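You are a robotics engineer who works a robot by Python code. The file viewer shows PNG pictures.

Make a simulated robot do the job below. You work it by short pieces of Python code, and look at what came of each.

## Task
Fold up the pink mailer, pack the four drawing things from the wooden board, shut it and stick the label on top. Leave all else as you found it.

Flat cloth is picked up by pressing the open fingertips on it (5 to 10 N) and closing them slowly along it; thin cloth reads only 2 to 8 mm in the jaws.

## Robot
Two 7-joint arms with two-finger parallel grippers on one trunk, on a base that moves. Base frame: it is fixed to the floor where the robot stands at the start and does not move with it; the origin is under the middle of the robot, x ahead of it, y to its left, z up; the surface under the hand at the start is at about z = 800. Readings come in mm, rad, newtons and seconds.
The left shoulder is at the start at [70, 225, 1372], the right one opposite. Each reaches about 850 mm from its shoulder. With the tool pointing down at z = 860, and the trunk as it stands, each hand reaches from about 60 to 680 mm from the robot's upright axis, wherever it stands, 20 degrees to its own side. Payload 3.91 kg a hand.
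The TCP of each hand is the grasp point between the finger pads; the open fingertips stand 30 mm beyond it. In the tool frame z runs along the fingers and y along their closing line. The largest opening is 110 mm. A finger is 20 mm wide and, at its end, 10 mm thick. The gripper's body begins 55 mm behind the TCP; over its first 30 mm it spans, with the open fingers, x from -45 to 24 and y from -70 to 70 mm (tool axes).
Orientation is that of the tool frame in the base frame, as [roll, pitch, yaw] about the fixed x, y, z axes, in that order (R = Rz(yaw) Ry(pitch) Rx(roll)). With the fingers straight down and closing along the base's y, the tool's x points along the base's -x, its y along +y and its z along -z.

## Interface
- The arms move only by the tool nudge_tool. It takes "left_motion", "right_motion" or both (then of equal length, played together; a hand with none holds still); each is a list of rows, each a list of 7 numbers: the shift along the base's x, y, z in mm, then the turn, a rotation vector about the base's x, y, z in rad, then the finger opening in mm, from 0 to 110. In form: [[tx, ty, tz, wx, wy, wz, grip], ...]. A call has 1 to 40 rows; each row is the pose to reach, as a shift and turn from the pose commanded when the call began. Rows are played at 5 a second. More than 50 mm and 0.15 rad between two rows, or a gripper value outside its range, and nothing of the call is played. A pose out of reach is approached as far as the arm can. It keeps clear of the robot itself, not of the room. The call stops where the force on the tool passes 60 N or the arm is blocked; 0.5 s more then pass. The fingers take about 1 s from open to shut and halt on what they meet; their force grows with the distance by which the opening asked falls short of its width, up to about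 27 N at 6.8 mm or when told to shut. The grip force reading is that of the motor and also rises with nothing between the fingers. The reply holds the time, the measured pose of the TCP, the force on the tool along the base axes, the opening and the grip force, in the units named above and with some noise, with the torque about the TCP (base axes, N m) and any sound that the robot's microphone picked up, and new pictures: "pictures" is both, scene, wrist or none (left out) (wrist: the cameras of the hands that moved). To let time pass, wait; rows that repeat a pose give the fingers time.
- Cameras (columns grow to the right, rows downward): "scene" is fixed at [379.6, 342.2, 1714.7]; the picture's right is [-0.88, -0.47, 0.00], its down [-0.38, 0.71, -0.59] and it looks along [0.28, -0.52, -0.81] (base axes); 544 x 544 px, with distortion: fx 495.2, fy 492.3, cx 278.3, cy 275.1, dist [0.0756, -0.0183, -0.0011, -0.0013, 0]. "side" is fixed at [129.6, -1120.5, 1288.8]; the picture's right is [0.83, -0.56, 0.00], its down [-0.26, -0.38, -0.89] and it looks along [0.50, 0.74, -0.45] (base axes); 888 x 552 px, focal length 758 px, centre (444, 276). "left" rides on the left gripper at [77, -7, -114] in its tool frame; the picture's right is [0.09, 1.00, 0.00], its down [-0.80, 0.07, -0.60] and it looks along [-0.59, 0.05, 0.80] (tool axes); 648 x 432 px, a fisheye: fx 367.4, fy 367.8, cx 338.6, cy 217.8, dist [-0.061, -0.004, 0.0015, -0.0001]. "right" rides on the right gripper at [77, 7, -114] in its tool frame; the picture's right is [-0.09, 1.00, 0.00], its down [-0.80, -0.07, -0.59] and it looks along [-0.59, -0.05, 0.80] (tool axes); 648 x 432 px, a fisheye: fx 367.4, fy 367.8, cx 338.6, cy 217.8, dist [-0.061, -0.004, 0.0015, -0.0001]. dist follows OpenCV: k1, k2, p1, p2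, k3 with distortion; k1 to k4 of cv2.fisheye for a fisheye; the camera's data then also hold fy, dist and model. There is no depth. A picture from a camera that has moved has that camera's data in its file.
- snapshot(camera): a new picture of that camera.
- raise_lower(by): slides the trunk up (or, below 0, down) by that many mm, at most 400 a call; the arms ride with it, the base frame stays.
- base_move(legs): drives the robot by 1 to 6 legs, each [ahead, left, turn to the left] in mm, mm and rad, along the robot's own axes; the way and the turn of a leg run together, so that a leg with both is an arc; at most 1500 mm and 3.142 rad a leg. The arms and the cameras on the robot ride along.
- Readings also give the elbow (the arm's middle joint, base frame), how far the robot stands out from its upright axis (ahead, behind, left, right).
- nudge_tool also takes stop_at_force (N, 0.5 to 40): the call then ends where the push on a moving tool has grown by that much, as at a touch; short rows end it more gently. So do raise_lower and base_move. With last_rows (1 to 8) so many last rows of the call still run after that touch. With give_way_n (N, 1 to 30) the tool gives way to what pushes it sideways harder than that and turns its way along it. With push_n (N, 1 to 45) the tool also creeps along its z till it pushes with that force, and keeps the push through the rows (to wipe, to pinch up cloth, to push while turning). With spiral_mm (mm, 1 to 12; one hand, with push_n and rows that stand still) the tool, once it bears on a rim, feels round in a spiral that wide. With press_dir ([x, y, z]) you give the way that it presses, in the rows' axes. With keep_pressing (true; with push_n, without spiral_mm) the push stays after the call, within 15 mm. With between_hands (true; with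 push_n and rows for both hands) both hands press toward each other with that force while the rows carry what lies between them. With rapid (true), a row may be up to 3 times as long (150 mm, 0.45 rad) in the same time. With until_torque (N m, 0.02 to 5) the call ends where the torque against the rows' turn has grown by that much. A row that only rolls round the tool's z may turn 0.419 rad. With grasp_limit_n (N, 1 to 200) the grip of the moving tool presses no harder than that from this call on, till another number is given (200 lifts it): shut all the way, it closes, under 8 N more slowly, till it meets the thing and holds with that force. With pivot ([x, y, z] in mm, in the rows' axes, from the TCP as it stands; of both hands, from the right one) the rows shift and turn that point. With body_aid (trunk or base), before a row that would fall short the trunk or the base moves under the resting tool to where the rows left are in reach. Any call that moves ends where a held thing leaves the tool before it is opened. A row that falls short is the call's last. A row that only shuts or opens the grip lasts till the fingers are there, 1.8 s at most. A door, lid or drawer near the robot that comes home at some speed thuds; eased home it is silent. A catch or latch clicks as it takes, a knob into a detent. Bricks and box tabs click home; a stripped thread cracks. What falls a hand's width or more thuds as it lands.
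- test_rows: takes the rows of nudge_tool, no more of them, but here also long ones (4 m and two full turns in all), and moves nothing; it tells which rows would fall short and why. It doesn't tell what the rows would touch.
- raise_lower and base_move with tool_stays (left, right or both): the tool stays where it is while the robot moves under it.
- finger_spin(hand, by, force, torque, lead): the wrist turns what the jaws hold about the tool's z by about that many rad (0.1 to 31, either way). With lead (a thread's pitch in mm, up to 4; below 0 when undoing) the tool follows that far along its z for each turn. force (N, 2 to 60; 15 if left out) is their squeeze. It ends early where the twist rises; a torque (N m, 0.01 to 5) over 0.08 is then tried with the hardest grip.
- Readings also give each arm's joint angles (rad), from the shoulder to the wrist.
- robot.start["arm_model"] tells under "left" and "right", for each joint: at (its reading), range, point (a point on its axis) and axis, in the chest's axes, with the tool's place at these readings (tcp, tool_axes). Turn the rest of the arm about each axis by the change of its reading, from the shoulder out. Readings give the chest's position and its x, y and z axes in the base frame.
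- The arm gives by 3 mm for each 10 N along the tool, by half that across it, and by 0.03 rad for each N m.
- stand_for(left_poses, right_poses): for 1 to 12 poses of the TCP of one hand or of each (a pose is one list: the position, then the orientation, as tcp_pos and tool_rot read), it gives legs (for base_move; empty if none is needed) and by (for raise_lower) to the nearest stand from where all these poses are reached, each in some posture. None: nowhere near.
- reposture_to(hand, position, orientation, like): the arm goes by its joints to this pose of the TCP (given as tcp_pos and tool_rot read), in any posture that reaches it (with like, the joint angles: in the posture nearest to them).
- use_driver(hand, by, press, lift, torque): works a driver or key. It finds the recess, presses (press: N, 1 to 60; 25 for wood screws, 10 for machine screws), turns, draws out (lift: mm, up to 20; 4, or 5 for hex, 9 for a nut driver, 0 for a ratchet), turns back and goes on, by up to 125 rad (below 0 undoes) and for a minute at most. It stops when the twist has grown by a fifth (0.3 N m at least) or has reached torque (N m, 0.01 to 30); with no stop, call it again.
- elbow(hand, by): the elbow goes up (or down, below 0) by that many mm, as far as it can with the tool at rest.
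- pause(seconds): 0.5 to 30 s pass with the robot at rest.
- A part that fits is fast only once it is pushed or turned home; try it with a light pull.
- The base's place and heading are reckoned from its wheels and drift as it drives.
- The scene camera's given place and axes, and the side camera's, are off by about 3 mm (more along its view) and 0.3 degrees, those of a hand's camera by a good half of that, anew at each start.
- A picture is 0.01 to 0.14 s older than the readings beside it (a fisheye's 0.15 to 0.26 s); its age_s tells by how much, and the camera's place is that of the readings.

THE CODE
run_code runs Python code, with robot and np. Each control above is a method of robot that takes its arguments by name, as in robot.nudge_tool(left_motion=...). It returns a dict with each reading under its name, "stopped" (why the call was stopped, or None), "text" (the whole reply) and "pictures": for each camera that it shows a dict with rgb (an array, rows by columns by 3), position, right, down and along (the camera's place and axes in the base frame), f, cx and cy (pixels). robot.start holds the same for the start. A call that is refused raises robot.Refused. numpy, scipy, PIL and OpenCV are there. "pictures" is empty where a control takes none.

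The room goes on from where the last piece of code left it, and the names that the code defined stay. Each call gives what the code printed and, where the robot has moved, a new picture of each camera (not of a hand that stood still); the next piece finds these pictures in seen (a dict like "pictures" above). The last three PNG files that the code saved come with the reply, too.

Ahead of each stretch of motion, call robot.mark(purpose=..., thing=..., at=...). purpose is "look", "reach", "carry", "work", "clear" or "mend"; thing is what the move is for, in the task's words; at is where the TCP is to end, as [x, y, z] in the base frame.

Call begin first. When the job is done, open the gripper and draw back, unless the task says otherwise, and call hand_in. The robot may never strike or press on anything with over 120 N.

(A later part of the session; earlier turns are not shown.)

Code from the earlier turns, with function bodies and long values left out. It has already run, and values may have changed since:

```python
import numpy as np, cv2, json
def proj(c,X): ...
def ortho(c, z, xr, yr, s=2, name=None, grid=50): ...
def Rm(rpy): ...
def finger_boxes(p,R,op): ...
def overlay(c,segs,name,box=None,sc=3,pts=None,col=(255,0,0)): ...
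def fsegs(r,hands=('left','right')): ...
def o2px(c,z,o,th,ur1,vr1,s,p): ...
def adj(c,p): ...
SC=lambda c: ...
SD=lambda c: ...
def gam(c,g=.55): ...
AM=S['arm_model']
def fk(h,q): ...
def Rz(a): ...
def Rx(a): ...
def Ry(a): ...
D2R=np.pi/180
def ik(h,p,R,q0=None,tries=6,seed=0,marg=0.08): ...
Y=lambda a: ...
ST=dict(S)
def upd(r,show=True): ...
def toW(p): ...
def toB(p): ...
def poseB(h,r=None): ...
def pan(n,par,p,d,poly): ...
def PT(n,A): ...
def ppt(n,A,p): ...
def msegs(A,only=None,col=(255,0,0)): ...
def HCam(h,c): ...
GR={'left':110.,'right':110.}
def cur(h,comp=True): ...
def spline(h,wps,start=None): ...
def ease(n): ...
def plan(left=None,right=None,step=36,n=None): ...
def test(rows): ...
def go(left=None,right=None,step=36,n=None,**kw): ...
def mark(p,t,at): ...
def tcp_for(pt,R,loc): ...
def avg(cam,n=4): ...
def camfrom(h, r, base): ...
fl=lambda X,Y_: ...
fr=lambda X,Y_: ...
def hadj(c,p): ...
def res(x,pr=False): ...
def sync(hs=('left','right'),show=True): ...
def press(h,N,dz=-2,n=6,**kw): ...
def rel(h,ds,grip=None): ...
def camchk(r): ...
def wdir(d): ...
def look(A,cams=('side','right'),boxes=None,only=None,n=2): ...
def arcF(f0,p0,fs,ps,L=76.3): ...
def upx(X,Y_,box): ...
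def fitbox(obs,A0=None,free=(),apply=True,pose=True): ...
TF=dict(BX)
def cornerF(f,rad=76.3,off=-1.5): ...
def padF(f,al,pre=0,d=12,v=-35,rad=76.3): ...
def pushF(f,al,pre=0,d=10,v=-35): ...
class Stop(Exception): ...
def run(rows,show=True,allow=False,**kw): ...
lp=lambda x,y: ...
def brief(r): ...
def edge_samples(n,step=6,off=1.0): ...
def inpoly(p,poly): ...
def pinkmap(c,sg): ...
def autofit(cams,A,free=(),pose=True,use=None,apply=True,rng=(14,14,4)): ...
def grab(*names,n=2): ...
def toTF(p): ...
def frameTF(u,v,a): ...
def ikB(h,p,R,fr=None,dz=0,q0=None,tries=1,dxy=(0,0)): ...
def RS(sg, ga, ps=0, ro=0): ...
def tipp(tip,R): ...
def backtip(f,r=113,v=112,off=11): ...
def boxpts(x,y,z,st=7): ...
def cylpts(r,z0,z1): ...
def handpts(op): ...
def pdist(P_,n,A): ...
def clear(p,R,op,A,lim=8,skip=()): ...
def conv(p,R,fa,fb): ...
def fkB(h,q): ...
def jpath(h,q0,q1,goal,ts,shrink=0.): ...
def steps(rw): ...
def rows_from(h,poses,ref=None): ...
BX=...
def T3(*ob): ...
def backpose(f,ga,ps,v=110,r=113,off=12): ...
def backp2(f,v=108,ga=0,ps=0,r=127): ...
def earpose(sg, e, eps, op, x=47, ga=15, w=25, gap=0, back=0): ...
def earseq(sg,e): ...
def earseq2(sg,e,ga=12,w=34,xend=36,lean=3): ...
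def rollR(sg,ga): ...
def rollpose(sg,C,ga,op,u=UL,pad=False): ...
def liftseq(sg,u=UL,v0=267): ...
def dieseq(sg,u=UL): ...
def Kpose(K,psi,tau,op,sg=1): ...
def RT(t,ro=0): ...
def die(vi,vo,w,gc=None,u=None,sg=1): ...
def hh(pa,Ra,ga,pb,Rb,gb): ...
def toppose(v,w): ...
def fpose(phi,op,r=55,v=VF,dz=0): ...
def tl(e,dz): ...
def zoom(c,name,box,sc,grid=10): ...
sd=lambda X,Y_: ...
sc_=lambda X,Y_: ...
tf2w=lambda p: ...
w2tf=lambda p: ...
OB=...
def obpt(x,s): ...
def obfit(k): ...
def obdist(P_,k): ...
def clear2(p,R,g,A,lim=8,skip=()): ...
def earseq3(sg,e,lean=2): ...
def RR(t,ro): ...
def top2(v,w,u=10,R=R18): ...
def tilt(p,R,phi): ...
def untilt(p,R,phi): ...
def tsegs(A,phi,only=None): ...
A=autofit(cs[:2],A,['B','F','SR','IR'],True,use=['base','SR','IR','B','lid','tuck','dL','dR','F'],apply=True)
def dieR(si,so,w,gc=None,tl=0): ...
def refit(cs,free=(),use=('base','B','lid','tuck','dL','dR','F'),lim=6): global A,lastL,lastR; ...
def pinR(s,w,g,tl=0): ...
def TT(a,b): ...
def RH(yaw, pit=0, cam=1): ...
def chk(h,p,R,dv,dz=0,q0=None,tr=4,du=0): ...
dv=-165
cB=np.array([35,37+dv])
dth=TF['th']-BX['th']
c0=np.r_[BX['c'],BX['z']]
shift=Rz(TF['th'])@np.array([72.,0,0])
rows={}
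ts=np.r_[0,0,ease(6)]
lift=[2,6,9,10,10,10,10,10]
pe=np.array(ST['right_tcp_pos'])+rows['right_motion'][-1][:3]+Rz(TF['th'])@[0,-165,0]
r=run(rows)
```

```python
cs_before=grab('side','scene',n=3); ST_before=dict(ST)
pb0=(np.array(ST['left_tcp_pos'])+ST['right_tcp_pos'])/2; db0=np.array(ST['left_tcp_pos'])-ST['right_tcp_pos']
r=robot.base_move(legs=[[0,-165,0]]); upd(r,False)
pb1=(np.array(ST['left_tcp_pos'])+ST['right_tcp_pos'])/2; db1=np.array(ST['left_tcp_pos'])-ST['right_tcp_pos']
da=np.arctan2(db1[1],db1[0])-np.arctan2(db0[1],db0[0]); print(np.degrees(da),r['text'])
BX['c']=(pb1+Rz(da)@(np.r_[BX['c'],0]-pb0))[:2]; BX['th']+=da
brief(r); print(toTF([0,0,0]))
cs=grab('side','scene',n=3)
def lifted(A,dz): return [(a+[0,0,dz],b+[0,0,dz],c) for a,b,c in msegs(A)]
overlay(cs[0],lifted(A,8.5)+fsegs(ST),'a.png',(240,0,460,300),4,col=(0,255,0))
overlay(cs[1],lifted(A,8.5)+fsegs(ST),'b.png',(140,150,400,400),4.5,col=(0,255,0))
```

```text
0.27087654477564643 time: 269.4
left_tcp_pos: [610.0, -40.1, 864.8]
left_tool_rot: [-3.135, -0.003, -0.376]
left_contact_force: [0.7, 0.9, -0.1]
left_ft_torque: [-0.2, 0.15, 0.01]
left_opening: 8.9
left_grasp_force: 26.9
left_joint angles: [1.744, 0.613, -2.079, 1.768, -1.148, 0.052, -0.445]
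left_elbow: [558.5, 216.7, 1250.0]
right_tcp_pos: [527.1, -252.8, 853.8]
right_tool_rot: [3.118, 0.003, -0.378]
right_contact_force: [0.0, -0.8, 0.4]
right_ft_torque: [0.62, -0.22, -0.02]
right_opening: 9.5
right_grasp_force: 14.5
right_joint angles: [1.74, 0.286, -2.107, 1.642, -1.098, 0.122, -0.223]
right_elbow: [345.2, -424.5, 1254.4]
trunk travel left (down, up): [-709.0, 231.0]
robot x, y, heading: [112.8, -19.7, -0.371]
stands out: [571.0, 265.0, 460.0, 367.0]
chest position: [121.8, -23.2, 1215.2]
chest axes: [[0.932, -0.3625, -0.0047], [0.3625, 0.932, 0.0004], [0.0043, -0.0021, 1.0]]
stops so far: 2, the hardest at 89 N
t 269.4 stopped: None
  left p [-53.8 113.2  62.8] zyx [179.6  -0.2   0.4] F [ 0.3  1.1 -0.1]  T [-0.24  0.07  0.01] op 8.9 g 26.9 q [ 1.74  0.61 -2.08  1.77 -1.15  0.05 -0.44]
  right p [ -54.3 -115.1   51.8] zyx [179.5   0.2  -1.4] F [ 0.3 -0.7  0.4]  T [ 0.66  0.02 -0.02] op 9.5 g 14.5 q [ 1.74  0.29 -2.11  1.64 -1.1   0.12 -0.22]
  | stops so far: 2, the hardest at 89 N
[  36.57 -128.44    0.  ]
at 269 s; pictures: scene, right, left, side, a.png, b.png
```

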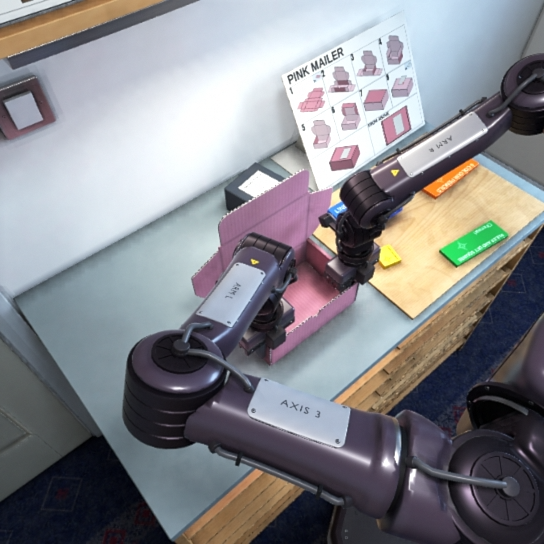

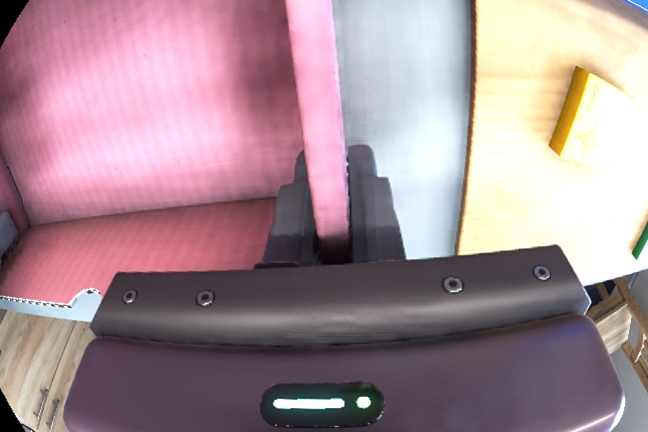

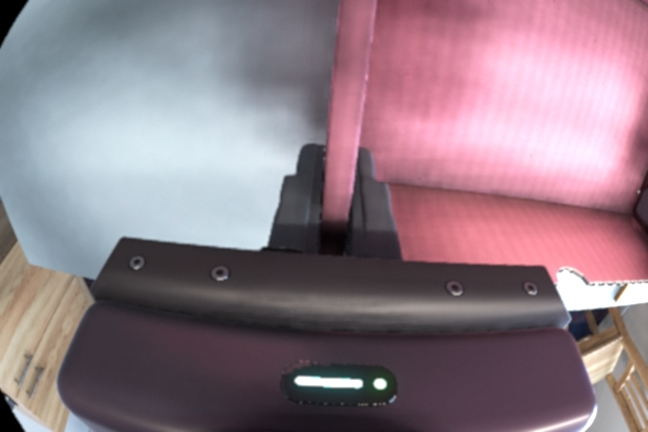

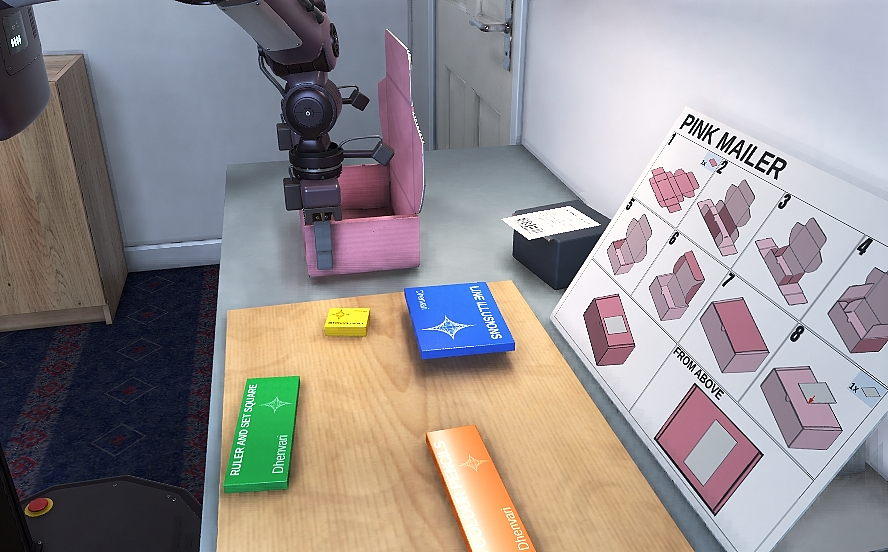

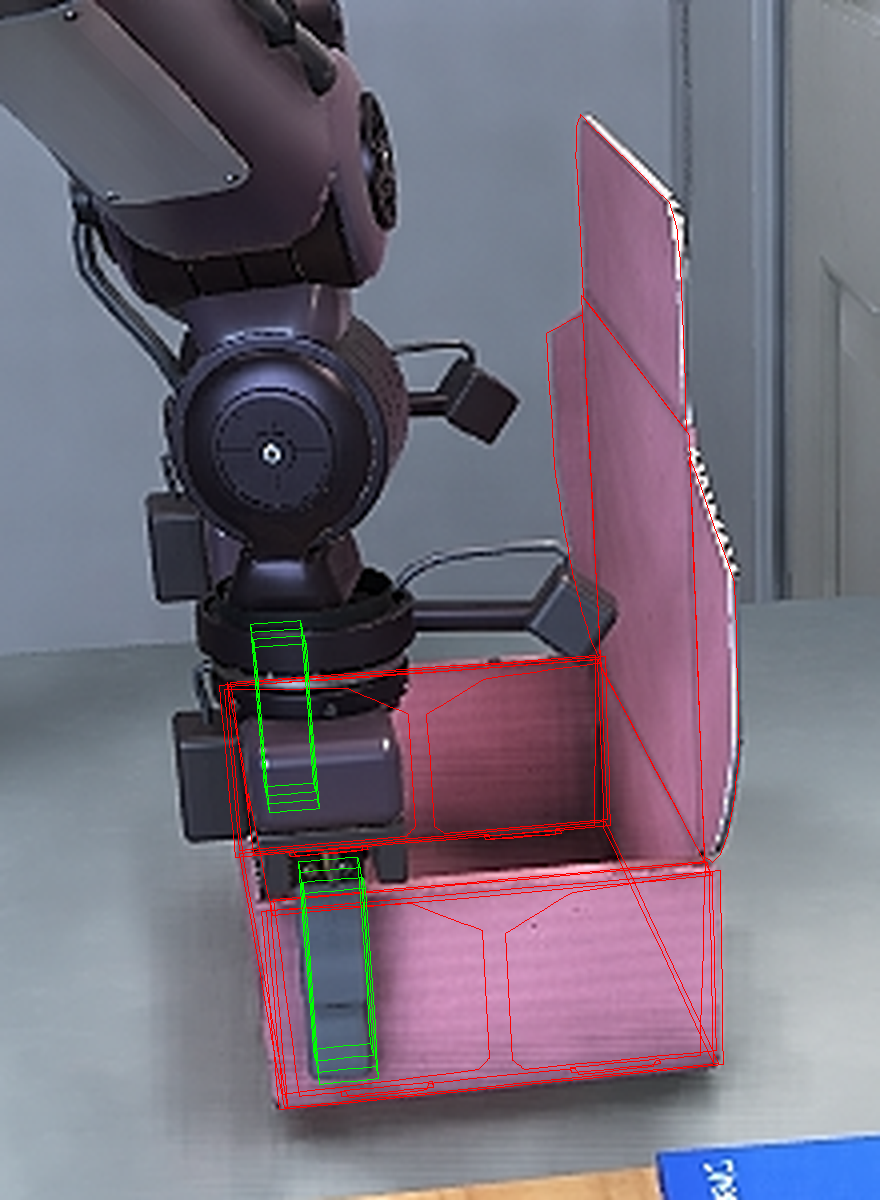

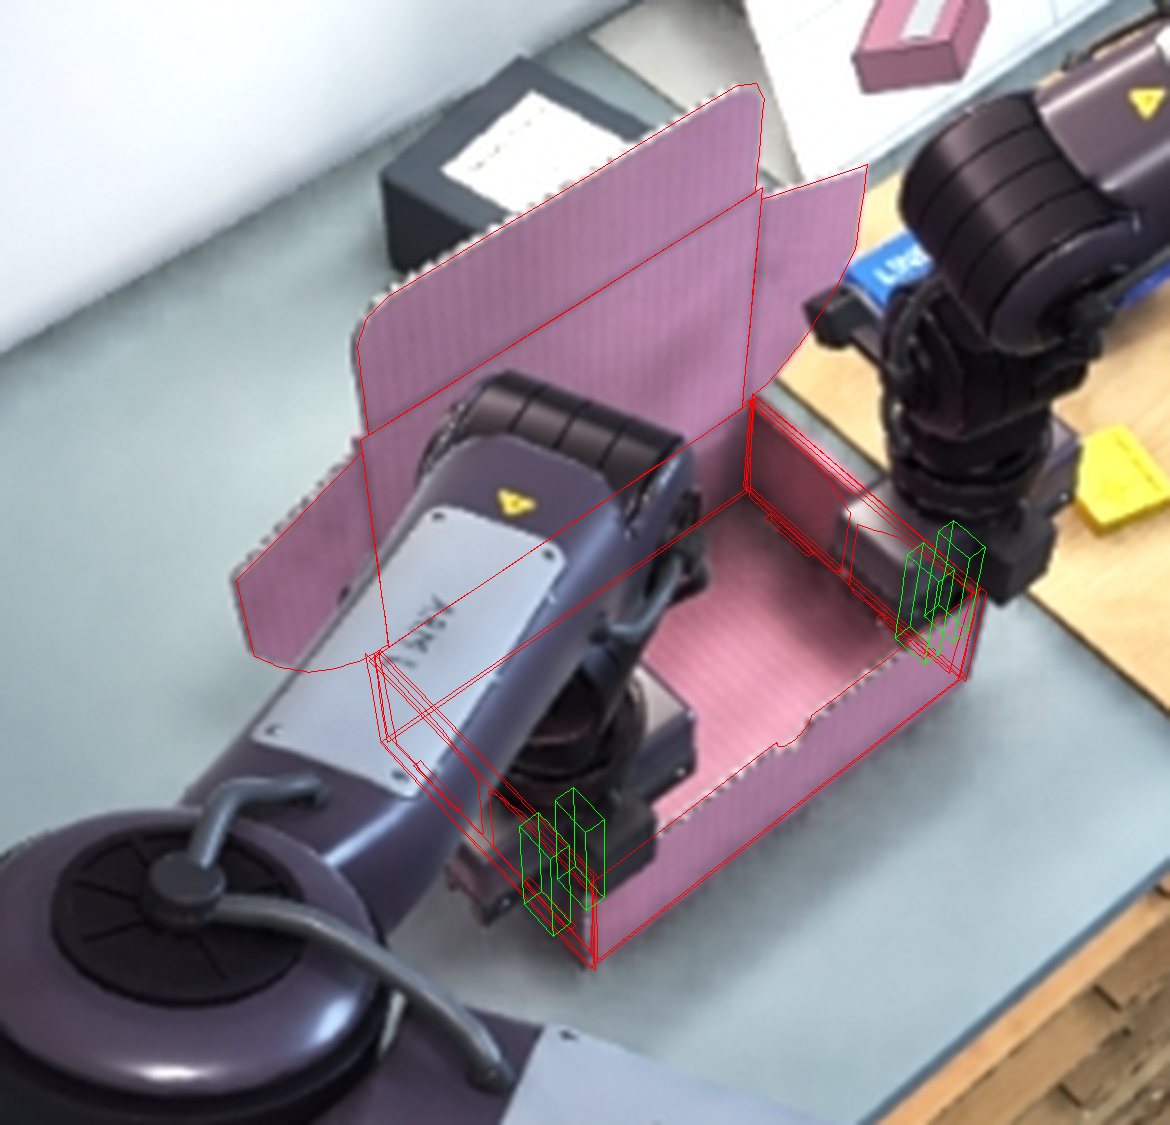

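```python
def t2b(p,R=None): 
    q=conv(p,np.eye(3) if R is None else R,TF,BX); return q[0] if R is None else q
pl,Rl=poseB('left'); pr,Rr=poseB('right')
lastL=(pl,Rx(.45*D2R)@Rl,0); lastR=(pr,Rx(-1.1*D2R)@Rr,6.5)
xb=OB['book']['x']; pk,Rk=t2b((xb[0],xb[1]-8,xb[5]+30+38),Y(90+xb[2])); print(pk)
R0=Y(179.6)
p1=pr+[0,0,-9]
wps=[(p1+[0,0,35],R0,34),(np.array([-55,-122,122.]),Y(175),40),(np.array([-48,-190,138.]),Y(145),70),(np.array([-10,-275,135.]),Y(110),100),(pk+[-22,3,14],Y(92),110),(pk,Rk,110)]
GR['right']=30
f,L=spline('right',wps,start=(p1,R0)); n=19
psR=[(pr+[0,0,-3.5],lastR[1],6.5),(pr+[0,0,-7.5],lastR[1],6.5),(p1,Rx(-1*D2R)@R0,6.5),(p1,R0,30),(p1+[0,0,1],R0,30)]+[f(t) for t in ease(n)]
GR['right']=6.5
psL=[(pl+[0,0,z],lastL[1],0) for z in [-3.5,-7.5,-9]+[-10]*(len(psR)-3)]
for i,(p,R,g) in enumerate(psR): print(i,p.round(0),round(g),clear2(p,R,g,A,10,skip=('SR','TR','IR','eFR') if i<9 else ()))
rows=dict(right_motion=rows_from('right',psR,ref=lastR),left_motion=rows_from('left',psL,ref=lastL)); print(steps(rows['right_motion']))
print(robot.test_rows(**rows)['text'])
for w in (32,60,90,125): print(w,hh(np.array([0,-5,w]),Y(90),110,pl+[0,0,-9],Rl,9),clear(np.array([0,-5,w]),Y(90),110,A,20))
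```

```text
[  81.37 -318.94  105.74]
0 [ -54. -115.   48.] 6 []
1 [ -54. -115.   44.] 6 []
2 [ -54. -115.   43.] 6 []
3 [ -54. -115.   43.] 30 []
4 [ -54. -115.   44.] 30 []
5 [ -54. -115.   55.] 31 []
6 [ -54. -115.   80.] 34 []
7 [ -55. -120.  116.] 39 []
8 [ -55. -127.  126.] 44 []
9 [ -54. -139.  131.] 50 []
10 [ -53. -153.  135.] 56 []
11 [ -51. -169.  137.] 62 []
12 [ -49. -184.  138.] 68 []
13 [ -46. -199.  138.] 73 []
14 [ -43. -213.  138.] 78 []
15 [ -37. -228.  137.] 83 []
16 [ -31. -242.  137.] 88 []
17 [ -22. -257.  136.] 93 []
18 [ -13. -271.  135.] 99 []
19 [   1. -286.  133.] 102 []
20 [  25. -302.  129.] 106 []
21 [  52. -314.  122.] 109 []
22 [  72. -318.  113.] 110 []
23 [  81. -319.  106.] 110 []
(np.float64(35.841887182742205), np.float64(0.10393170309711375))
every row is in reach
32 (22.3, 'body', 'body') [('f+', 'table', 4.6), ('f+', 'base', 1.8), ('f+', 'F', 5.7), ('f+m', 'F', 4.7), ('f-', 'table', 4.6), ('f-', 'base', 1.8), ('f-', 'B', 5.2), ('f-', 'lid', 5.2), ('f-m', 'B', 4.3), ('f-m', 'lid', 3.7), ('j6', 'lid', 18.1), ('j6', 'tuck', 17.9)]
60 (21.7, 'j6', 'j6') [('f+', 'F', 5.7), ('f-', 'B', 5.2), ('f-', 'lid', 4.6), ('f-m', 'lid', 3.2), ('j6', 'tuck', 17.3)]
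90 (22.1, 'body', 'body') [('f+', 'F', 9.0), ('f-', 'B', 9.2), ('f-', 'lid', 4.0), ('f-m', 'lid', 2.6), ('body', 'lid', 19.5), ('j6', 'tuck', 16.8)]
125 (27.9, 'body', 'j6') [('f-', 'lid', 3.4), ('f-m', 'lid', 1.9), ('body', 'lid', 18.8), ('body', 'tuck', 18.9)]
at 269 s; pictures: scene, side
```

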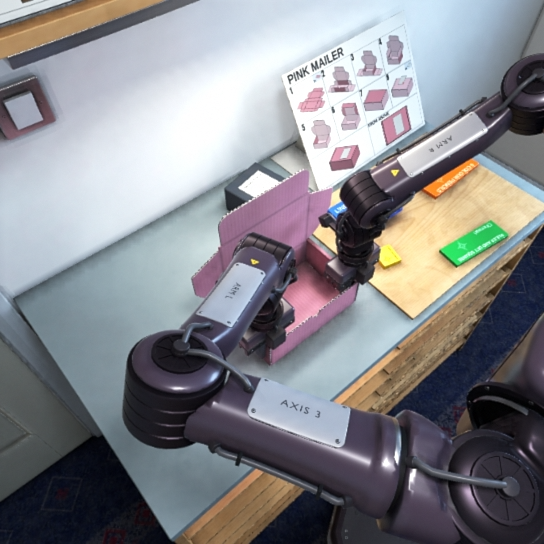

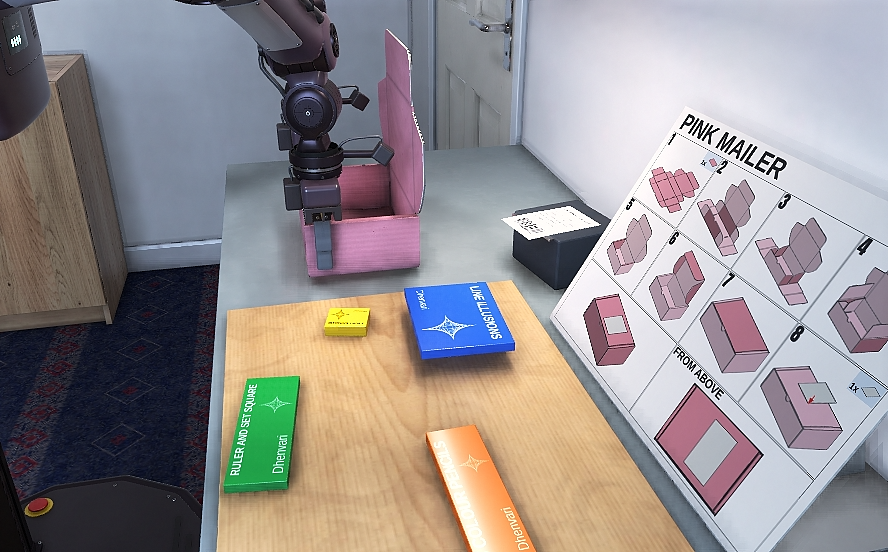

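```python
mark('carry','pink mailer, next to the wooden board',p1)
k=3
r=run(dict(right_motion=rows_from('right',psR[:k],ref=lastR),left_motion=rows_from('left',psL[:k-1]+[psL[-1]],ref=lastL)),show=False); lastR=psR[k-1]; lastL=psL[-1]
brief(r)
mark('reach','book',pk)
r=run(dict(right_motion=rows_from('right',psR[k:]+[psR[-1]],ref=lastR))); lastR=psR[-1]
cs=grab('side','scene','right',n=3)
def obsegs(k,x=None):
    x=OB[k]['x'] if x is None else x; c=[(-1,-1),(1,-1),(1,1),(-1,1)]; s=[]
    for i in range(4):
        for z in(0,1): s.append((tf2w(obpt(x,(*c[i],z))),tf2w(obpt(x,(*c[(i+1)%4],z))),(255,0,0)))
        s.append((tf2w(obpt(x,(*c[i],0))),tf2w(obpt(x,(*c[i],1))),(255,0,0)))
    return s
overlay(cs[2],obsegs('book')+obsegs('yellow')+fsegs(ST,('right',)),'c.png',None,2.2,col=(0,255,0))
overlay(cs[0],msegs(A)+obsegs('book')+fsegs(ST),'a.png',(260,100,560,380),4,col=(0,255,0))
```

```text
t 270.2 stopped: None
  left p [-53.2 115.3  54.7] zyx [179.6  -0.3   0.6] F [0.1 2.3 2.1]  T [ 0.   -0.09  0.03] op 8.9 g 26.9 q [ 1.72  0.61 -2.09  1.76 -1.13  0.04 -0.45]
  right p [ -55.1 -113.3   42.7] zyx [179.5  -0.    0.1] F [-0.  -1.3 -1.1]  T [-0.01 -0.26  0.  ] op 9.0 g 13.7 q [ 1.72  0.3  -2.11  1.64 -1.06  0.1  -0.24]
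  | stops so far: 2, the hardest at 89 N
t 274.9 stopped: None
  left p [-53.7 113.8  54.2] zyx [179.5  -0.3   0.3] F [0.3 0.2 1.7]  T [-0.06 -0.15  0.  ] op 8.9 g 26.9 q [ 1.72  0.61 -2.09  1.76 -1.13  0.03 -0.45]
  right p [  80.7 -319.6  105.3] zyx [86.7 -1.   0.1] F [0.6 0.  0.6]  T [ 0.01  0.03 -0.03] op 109.4 g 0.0 q [ 1.73  0.56 -2.04  1.14 -1.25  0.27  0.65]
  | stops so far: 2, the hardest at 89 N
at 275 s; pictures: scene, right, left, side, c.png, a.png
```

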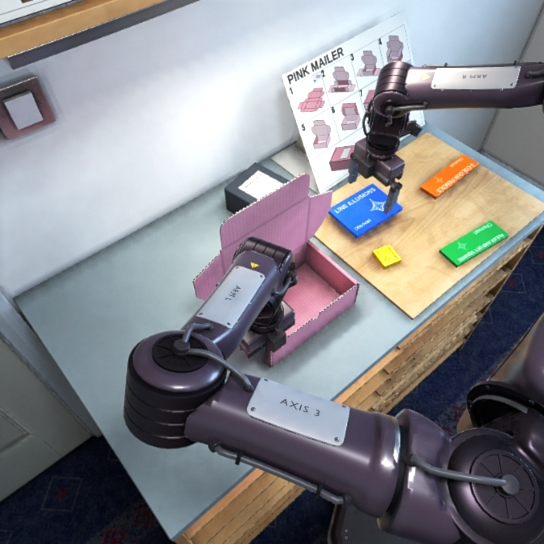

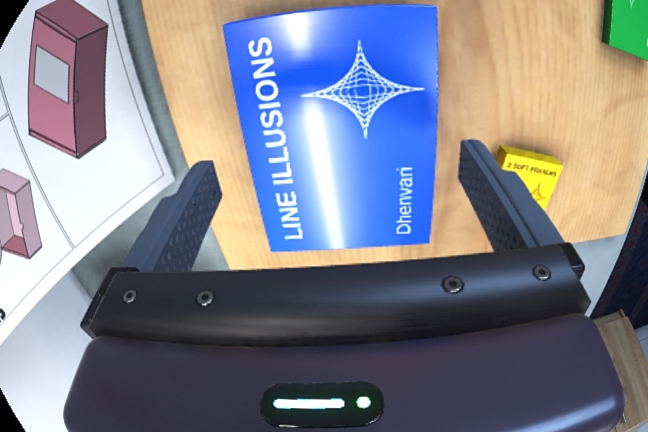

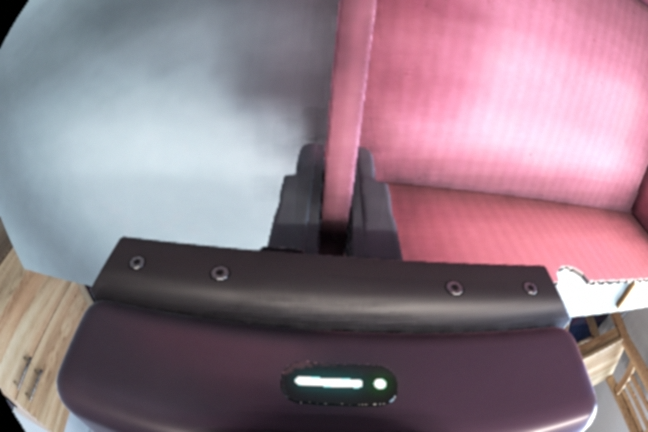

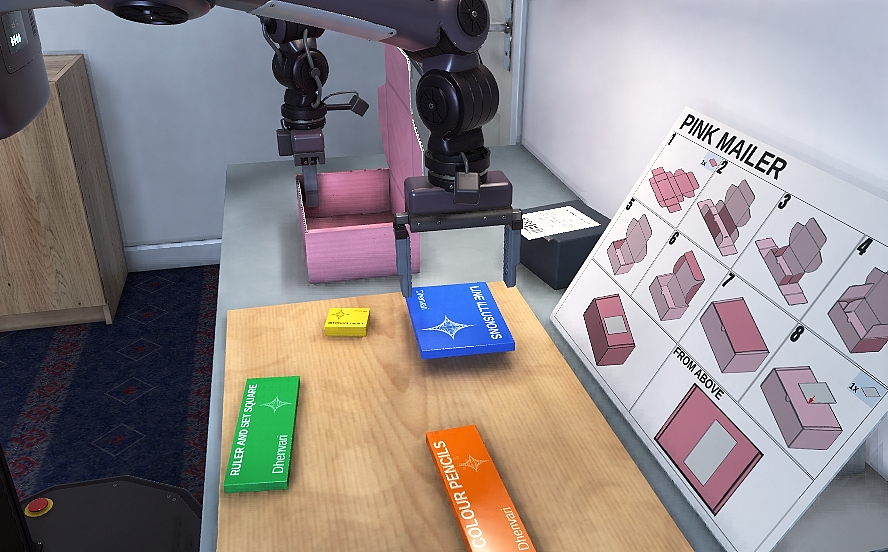

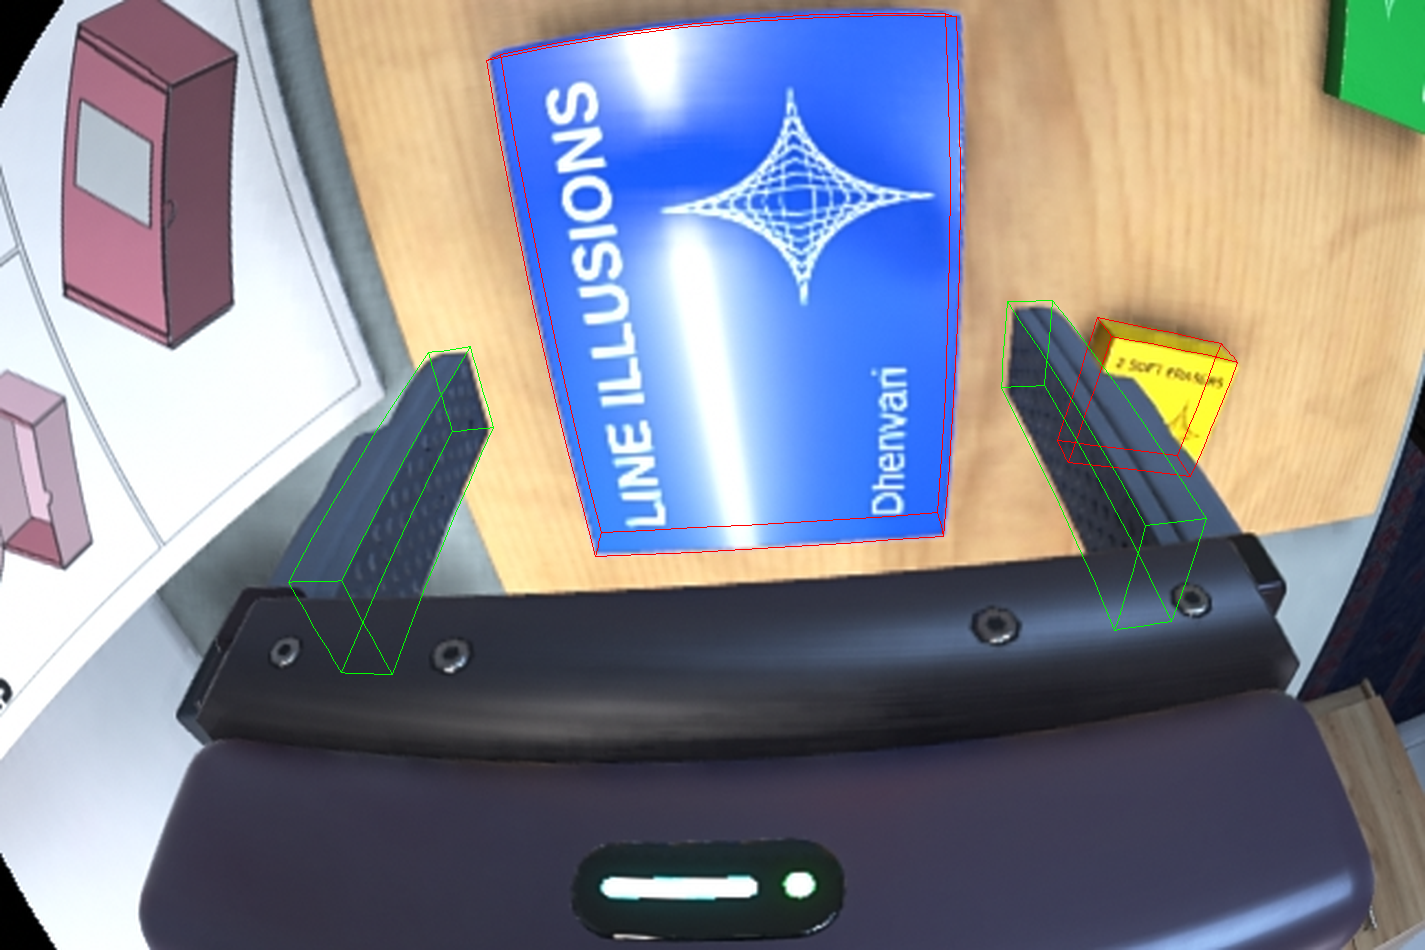

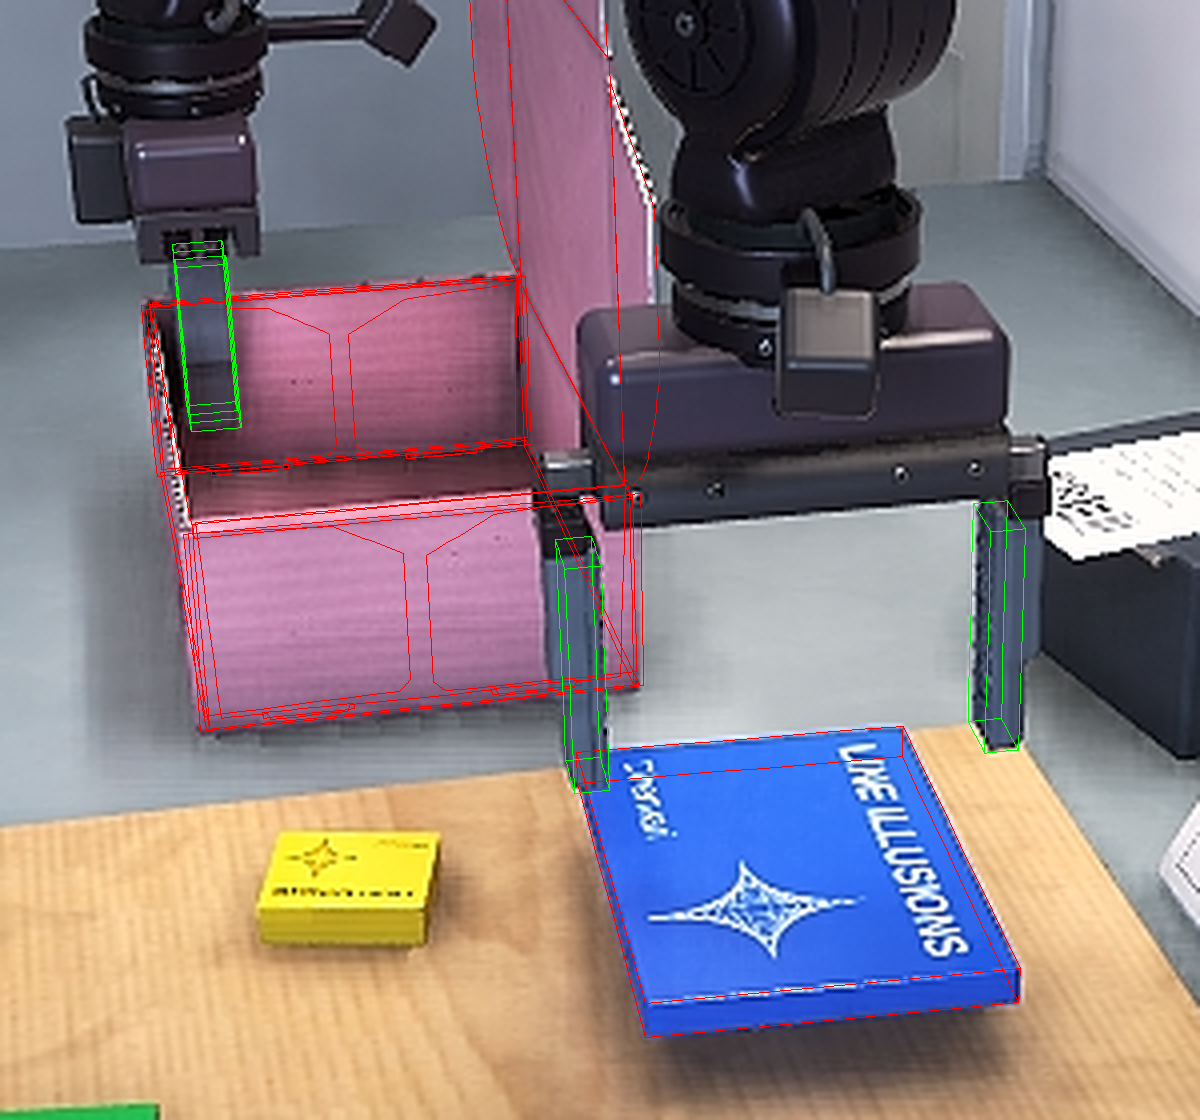

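```python
from scipy.ndimage import map_coordinates
def edgefit(c,k,col,sides=((0,1),(0,-1),(1,1),(1,-1)),rng=6,n=15,show=True):
    # offsets (mm, outward) of the top face's edges from the model, by colour
    x=OB[k]['x']; img=c['rgb'].astype(float); m=col(img); out={}
    for ax,sg in sides:
        res=[]
        for t_ in np.linspace(-.85,.85,n):
            s=[0,0,1]; s[ax]=sg; s[1-ax]=t_; P0=obpt(x,s); nv=Rz(x[2]*D2R)[:,ax]*sg
            o=np.arange(-rng,rng,.1); q=proj(c,tf2w(P0+o[:,None]*nv))
            if q.min()<2 or q[:,0].max()>img.shape[1]-3 or q[:,1].max()>img.shape[0]-3: continue
            v=map_coordinates(m,q.T[::-1],order=1); a,b=v[:12].mean(),v[-12:].mean()
            if a-b<25: continue
            i=np.where(v>(a+b)/2)[0].max(); res.append((t_*x[4-ax]/2,o[i]))
        if len(res)>3:
            res=np.array(res); pf=np.polyfit(res[:,0],res[:,1],1); out[(ax,sg)]=pf
            if show: print(k,'axis',ax,'side',sg,'offset %.2f slope %.2f deg'%(pf[1],np.degrees(pf[0])),'n',len(res),'sd %.2f'%np.std(res[:,1]-np.polyval(pf,res[:,0])))
    return out
blue=lambda im:im[...,2]-im[...,0]
edgefit(cs[2],'book',blue); edgefit(cs[0],'book',blue,sides=((0,1),(1,1)))
zoom(cs[2],'a.png',(170,130,250,210),12,grid=5); zoom(cs[2],'b.png',(430,120,510,200),12,grid=5)
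pr,Rr=poseB('right')
for y in (55.2,-55.2): print(y,proj(cs[2],toW(pr+Rr@[10,y,30])),proj(cs[2],toW(pr+Rr@[-10,y,30])))
```

```text
book axis 0 side 1 offset -0.77 slope 0.23 deg n 15 sd 0.05
book axis 0 side -1 offset 0.68 slope -0.33 deg n 15 sd 0.08
book axis 1 side 1 offset -0.31 slope -0.12 deg n 15 sd 0.25
book axis 1 side -1 offset 3.11 slope -1.94 deg n 6 sd 0.11
book axis 0 side 1 offset -0.24 slope 0.03 deg n 15 sd 0.04
book axis 1 side 1 offset -0.60 slope 0.29 deg n 14 sd 0.25
55.2 [[458.38 136.66]] [[455.52 175.66]]
-55.2 [[212.42 157.24]] [[222.89 193.92]]
at 275 s; pictures: a.png, b.png
```

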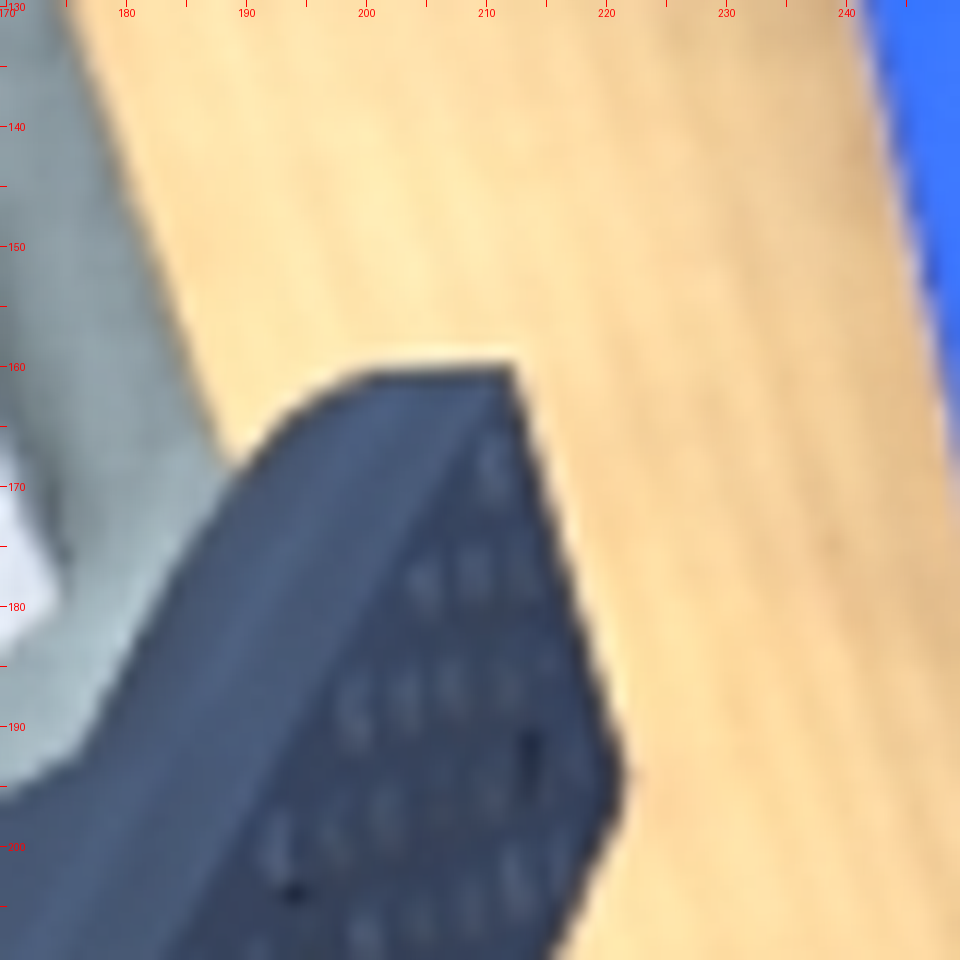

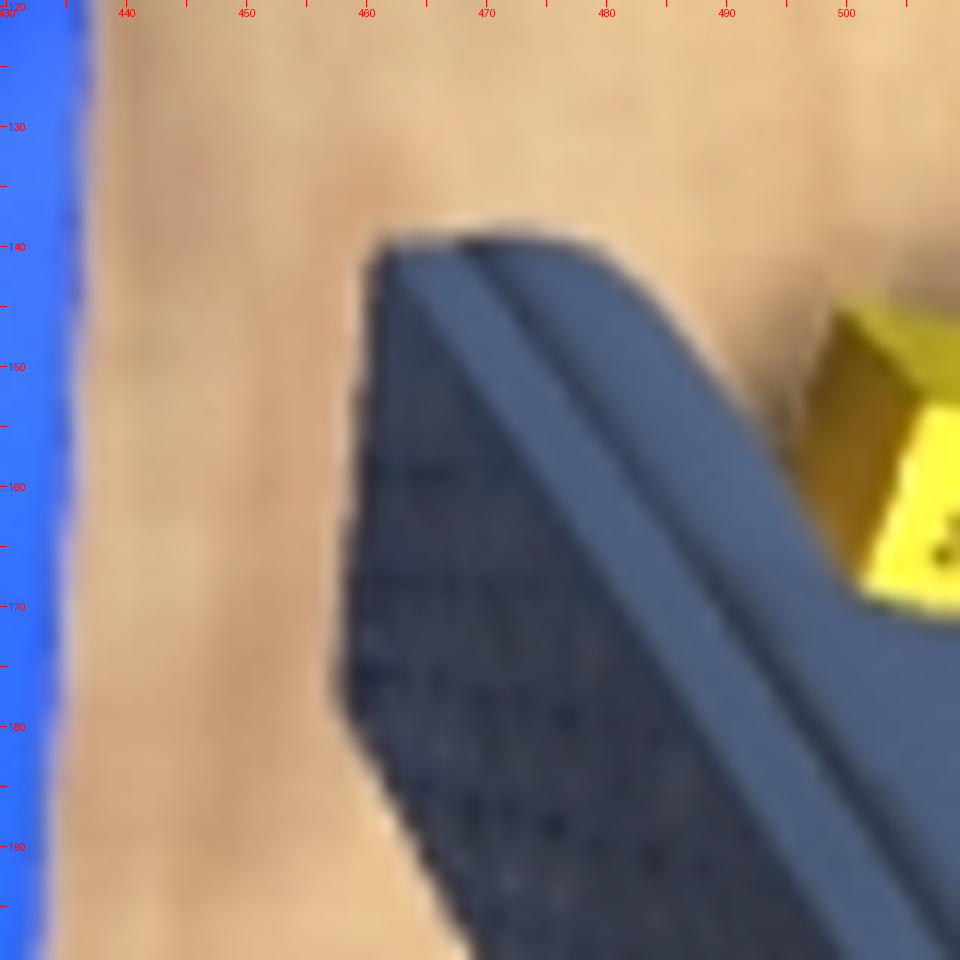

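```python
xb=OB['book']['x'].copy(); xb[0]-=.5; xb[2]-=.25
gb=obpt(xb,(0,-8/74,1)); 
pg,Rg=t2b((gb[0],gb[1],57.3),Y(90+xb[2]))
lastR=(*poseB('right'),110)
ps=[(pg+[0,0,z],Rg,110) for z in (40,29,20,15,14,14)]
mark('reach','book',pg)
r=run(dict(right_motion=rows_from('right',ps,ref=lastR))); lastR=ps[-1]
cs=grab('side','scene','right',n=3)
o=edgefit(cs[2],'book',blue,sides=((0,1),(0,-1)),rng=2.5)
pr,Rr=poseB('right'); print('tip-centre error',(pr+Rr@[0,0,30])-(pg+[0,0,14-30]))
overlay(cs[2],obsegs('book'),'c.png',(150,80,520,270),3.8,col=(0,255,0))
```

```text
t 276.6 stopped: None
  left p [-53.8 114.   54.2] zyx [179.5  -0.3   0.3] F [0.8 0.1 2. ]  T [-0.03  0.11  0.02] op 8.9 g 27.2 q [ 1.72  0.61 -2.09  1.76 -1.13  0.03 -0.45]
  right p [  80.8 -318.    73.3] zyx [86.2 -0.1 -0.3] F [ 0.9 -0.5  0.9]  T [ 0.   -0.03  0.02] op 109.4 g 0.0 q [ 1.66  0.53 -2.05  1.09 -1.22  0.26  0.65]
  | stops so far: 2, the hardest at 89 N
book axis 0 side 1 offset -0.56 slope 0.25 deg n 14 sd 0.07
book axis 0 side -1 offset 0.61 slope -0.37 deg n 14 sd 0.09
tip-centre error [0.47 0.76 1.97]
at 277 s; pictures: scene, right, side, c.png
```

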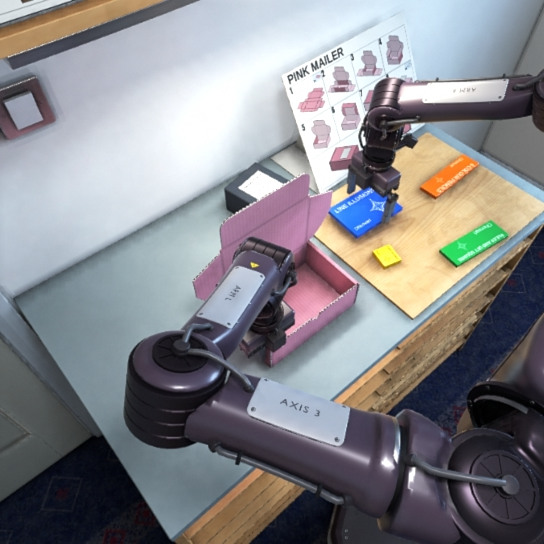

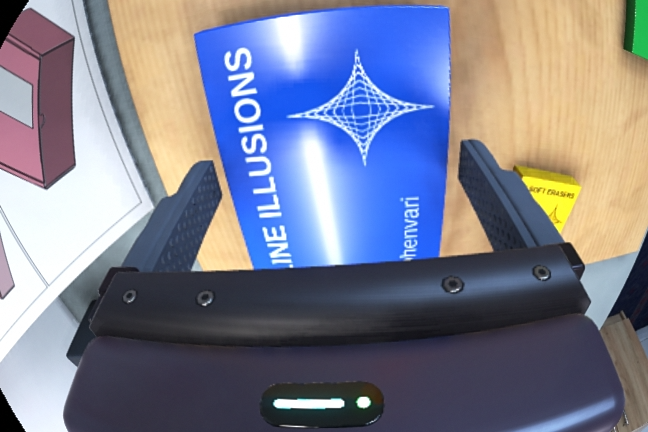

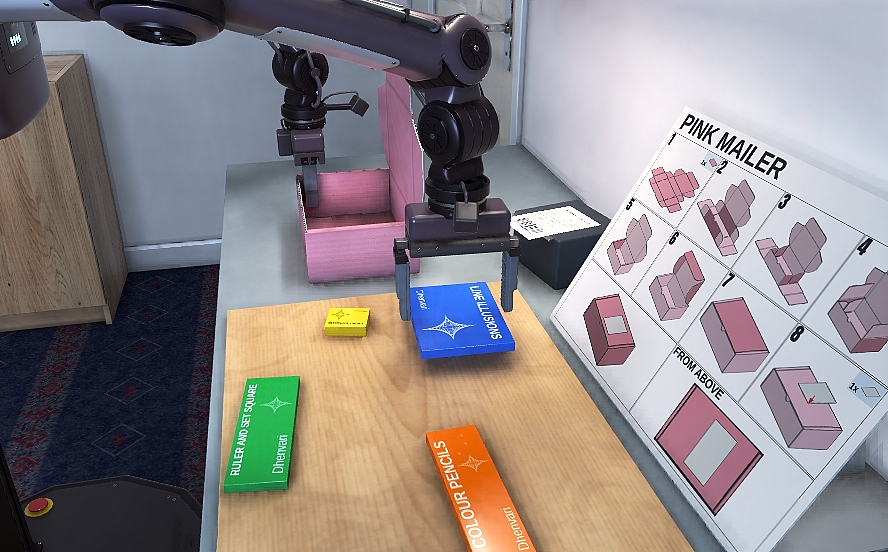

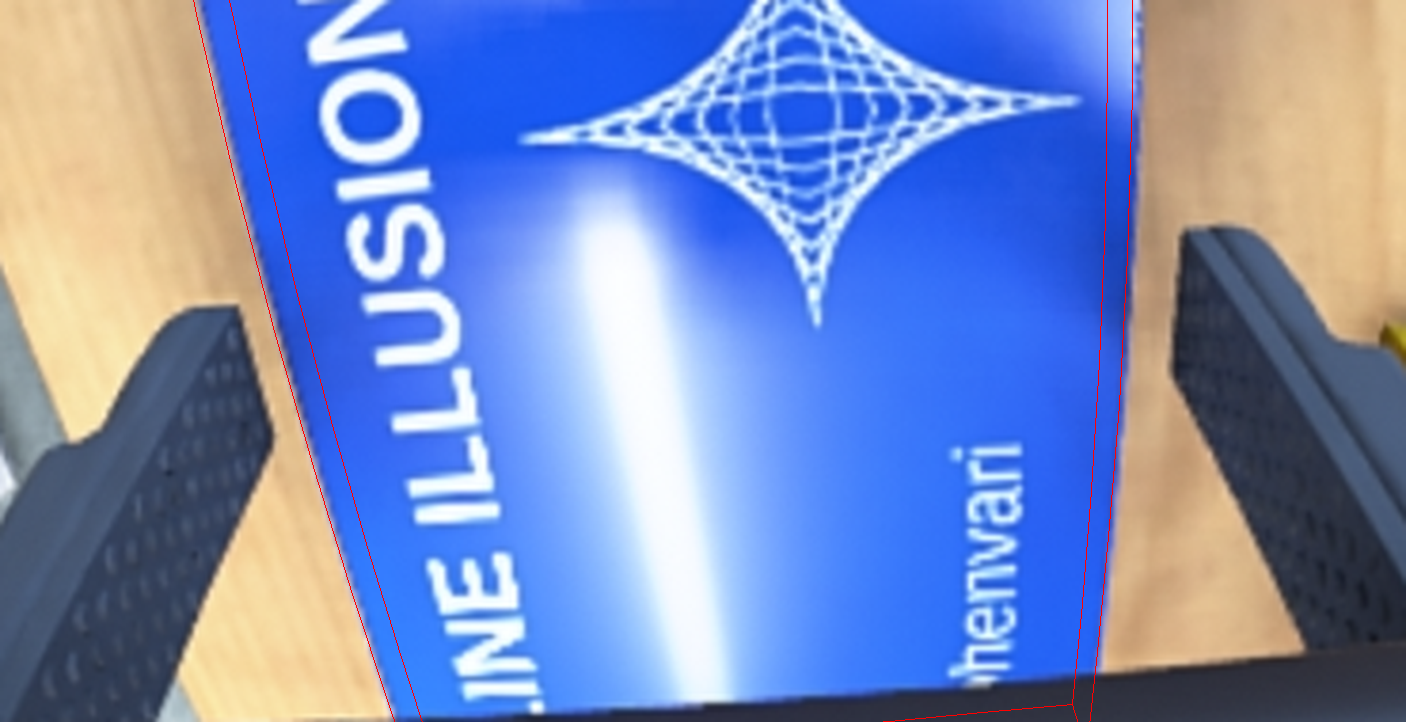

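```python
lastR=(*poseB('right'),110)
ps=[(pg+[0,0,z],Rg,110) for z in (11.5,7,3,0.3)]
r=run(dict(right_motion=rows_from('right',ps,ref=lastR)),stop_at_force=4,show=False)
if r['stopped']: brief(r); raise SystemExit
lastR=ps[-1]
r=run(rel('right',[(0,0,0)],grip=90),grasp_limit_n=15); lastR=(lastR[0],lastR[1],90)
```

```text
t 278.7 stopped: None
  left p [-53.8 114.   54.2] zyx [179.5  -0.3   0.3] F [-0.1  0.3  1.2] Fm [-0.7   0.54  2.02] T [-0.04 -0.11 -0.04] op 8.9 g 27.4 q [ 1.72  0.61 -2.09  1.76 -1.13  0.04 -0.45]
  right p [  79.6 -319.2   57.7] zyx [86.3  0.4  0.2] F [-0.1  0.1  1.8] Fm [ 0.05 -0.36  0.78] T [-0.04 -0.06  0.  ] op 104.5 g 12.7 q [ 1.64  0.52 -2.09  1.06 -1.17  0.28  0.65]
  | stops so far: 2, the hardest at 89 N
at 279 s; pictures: scene, right, side
```

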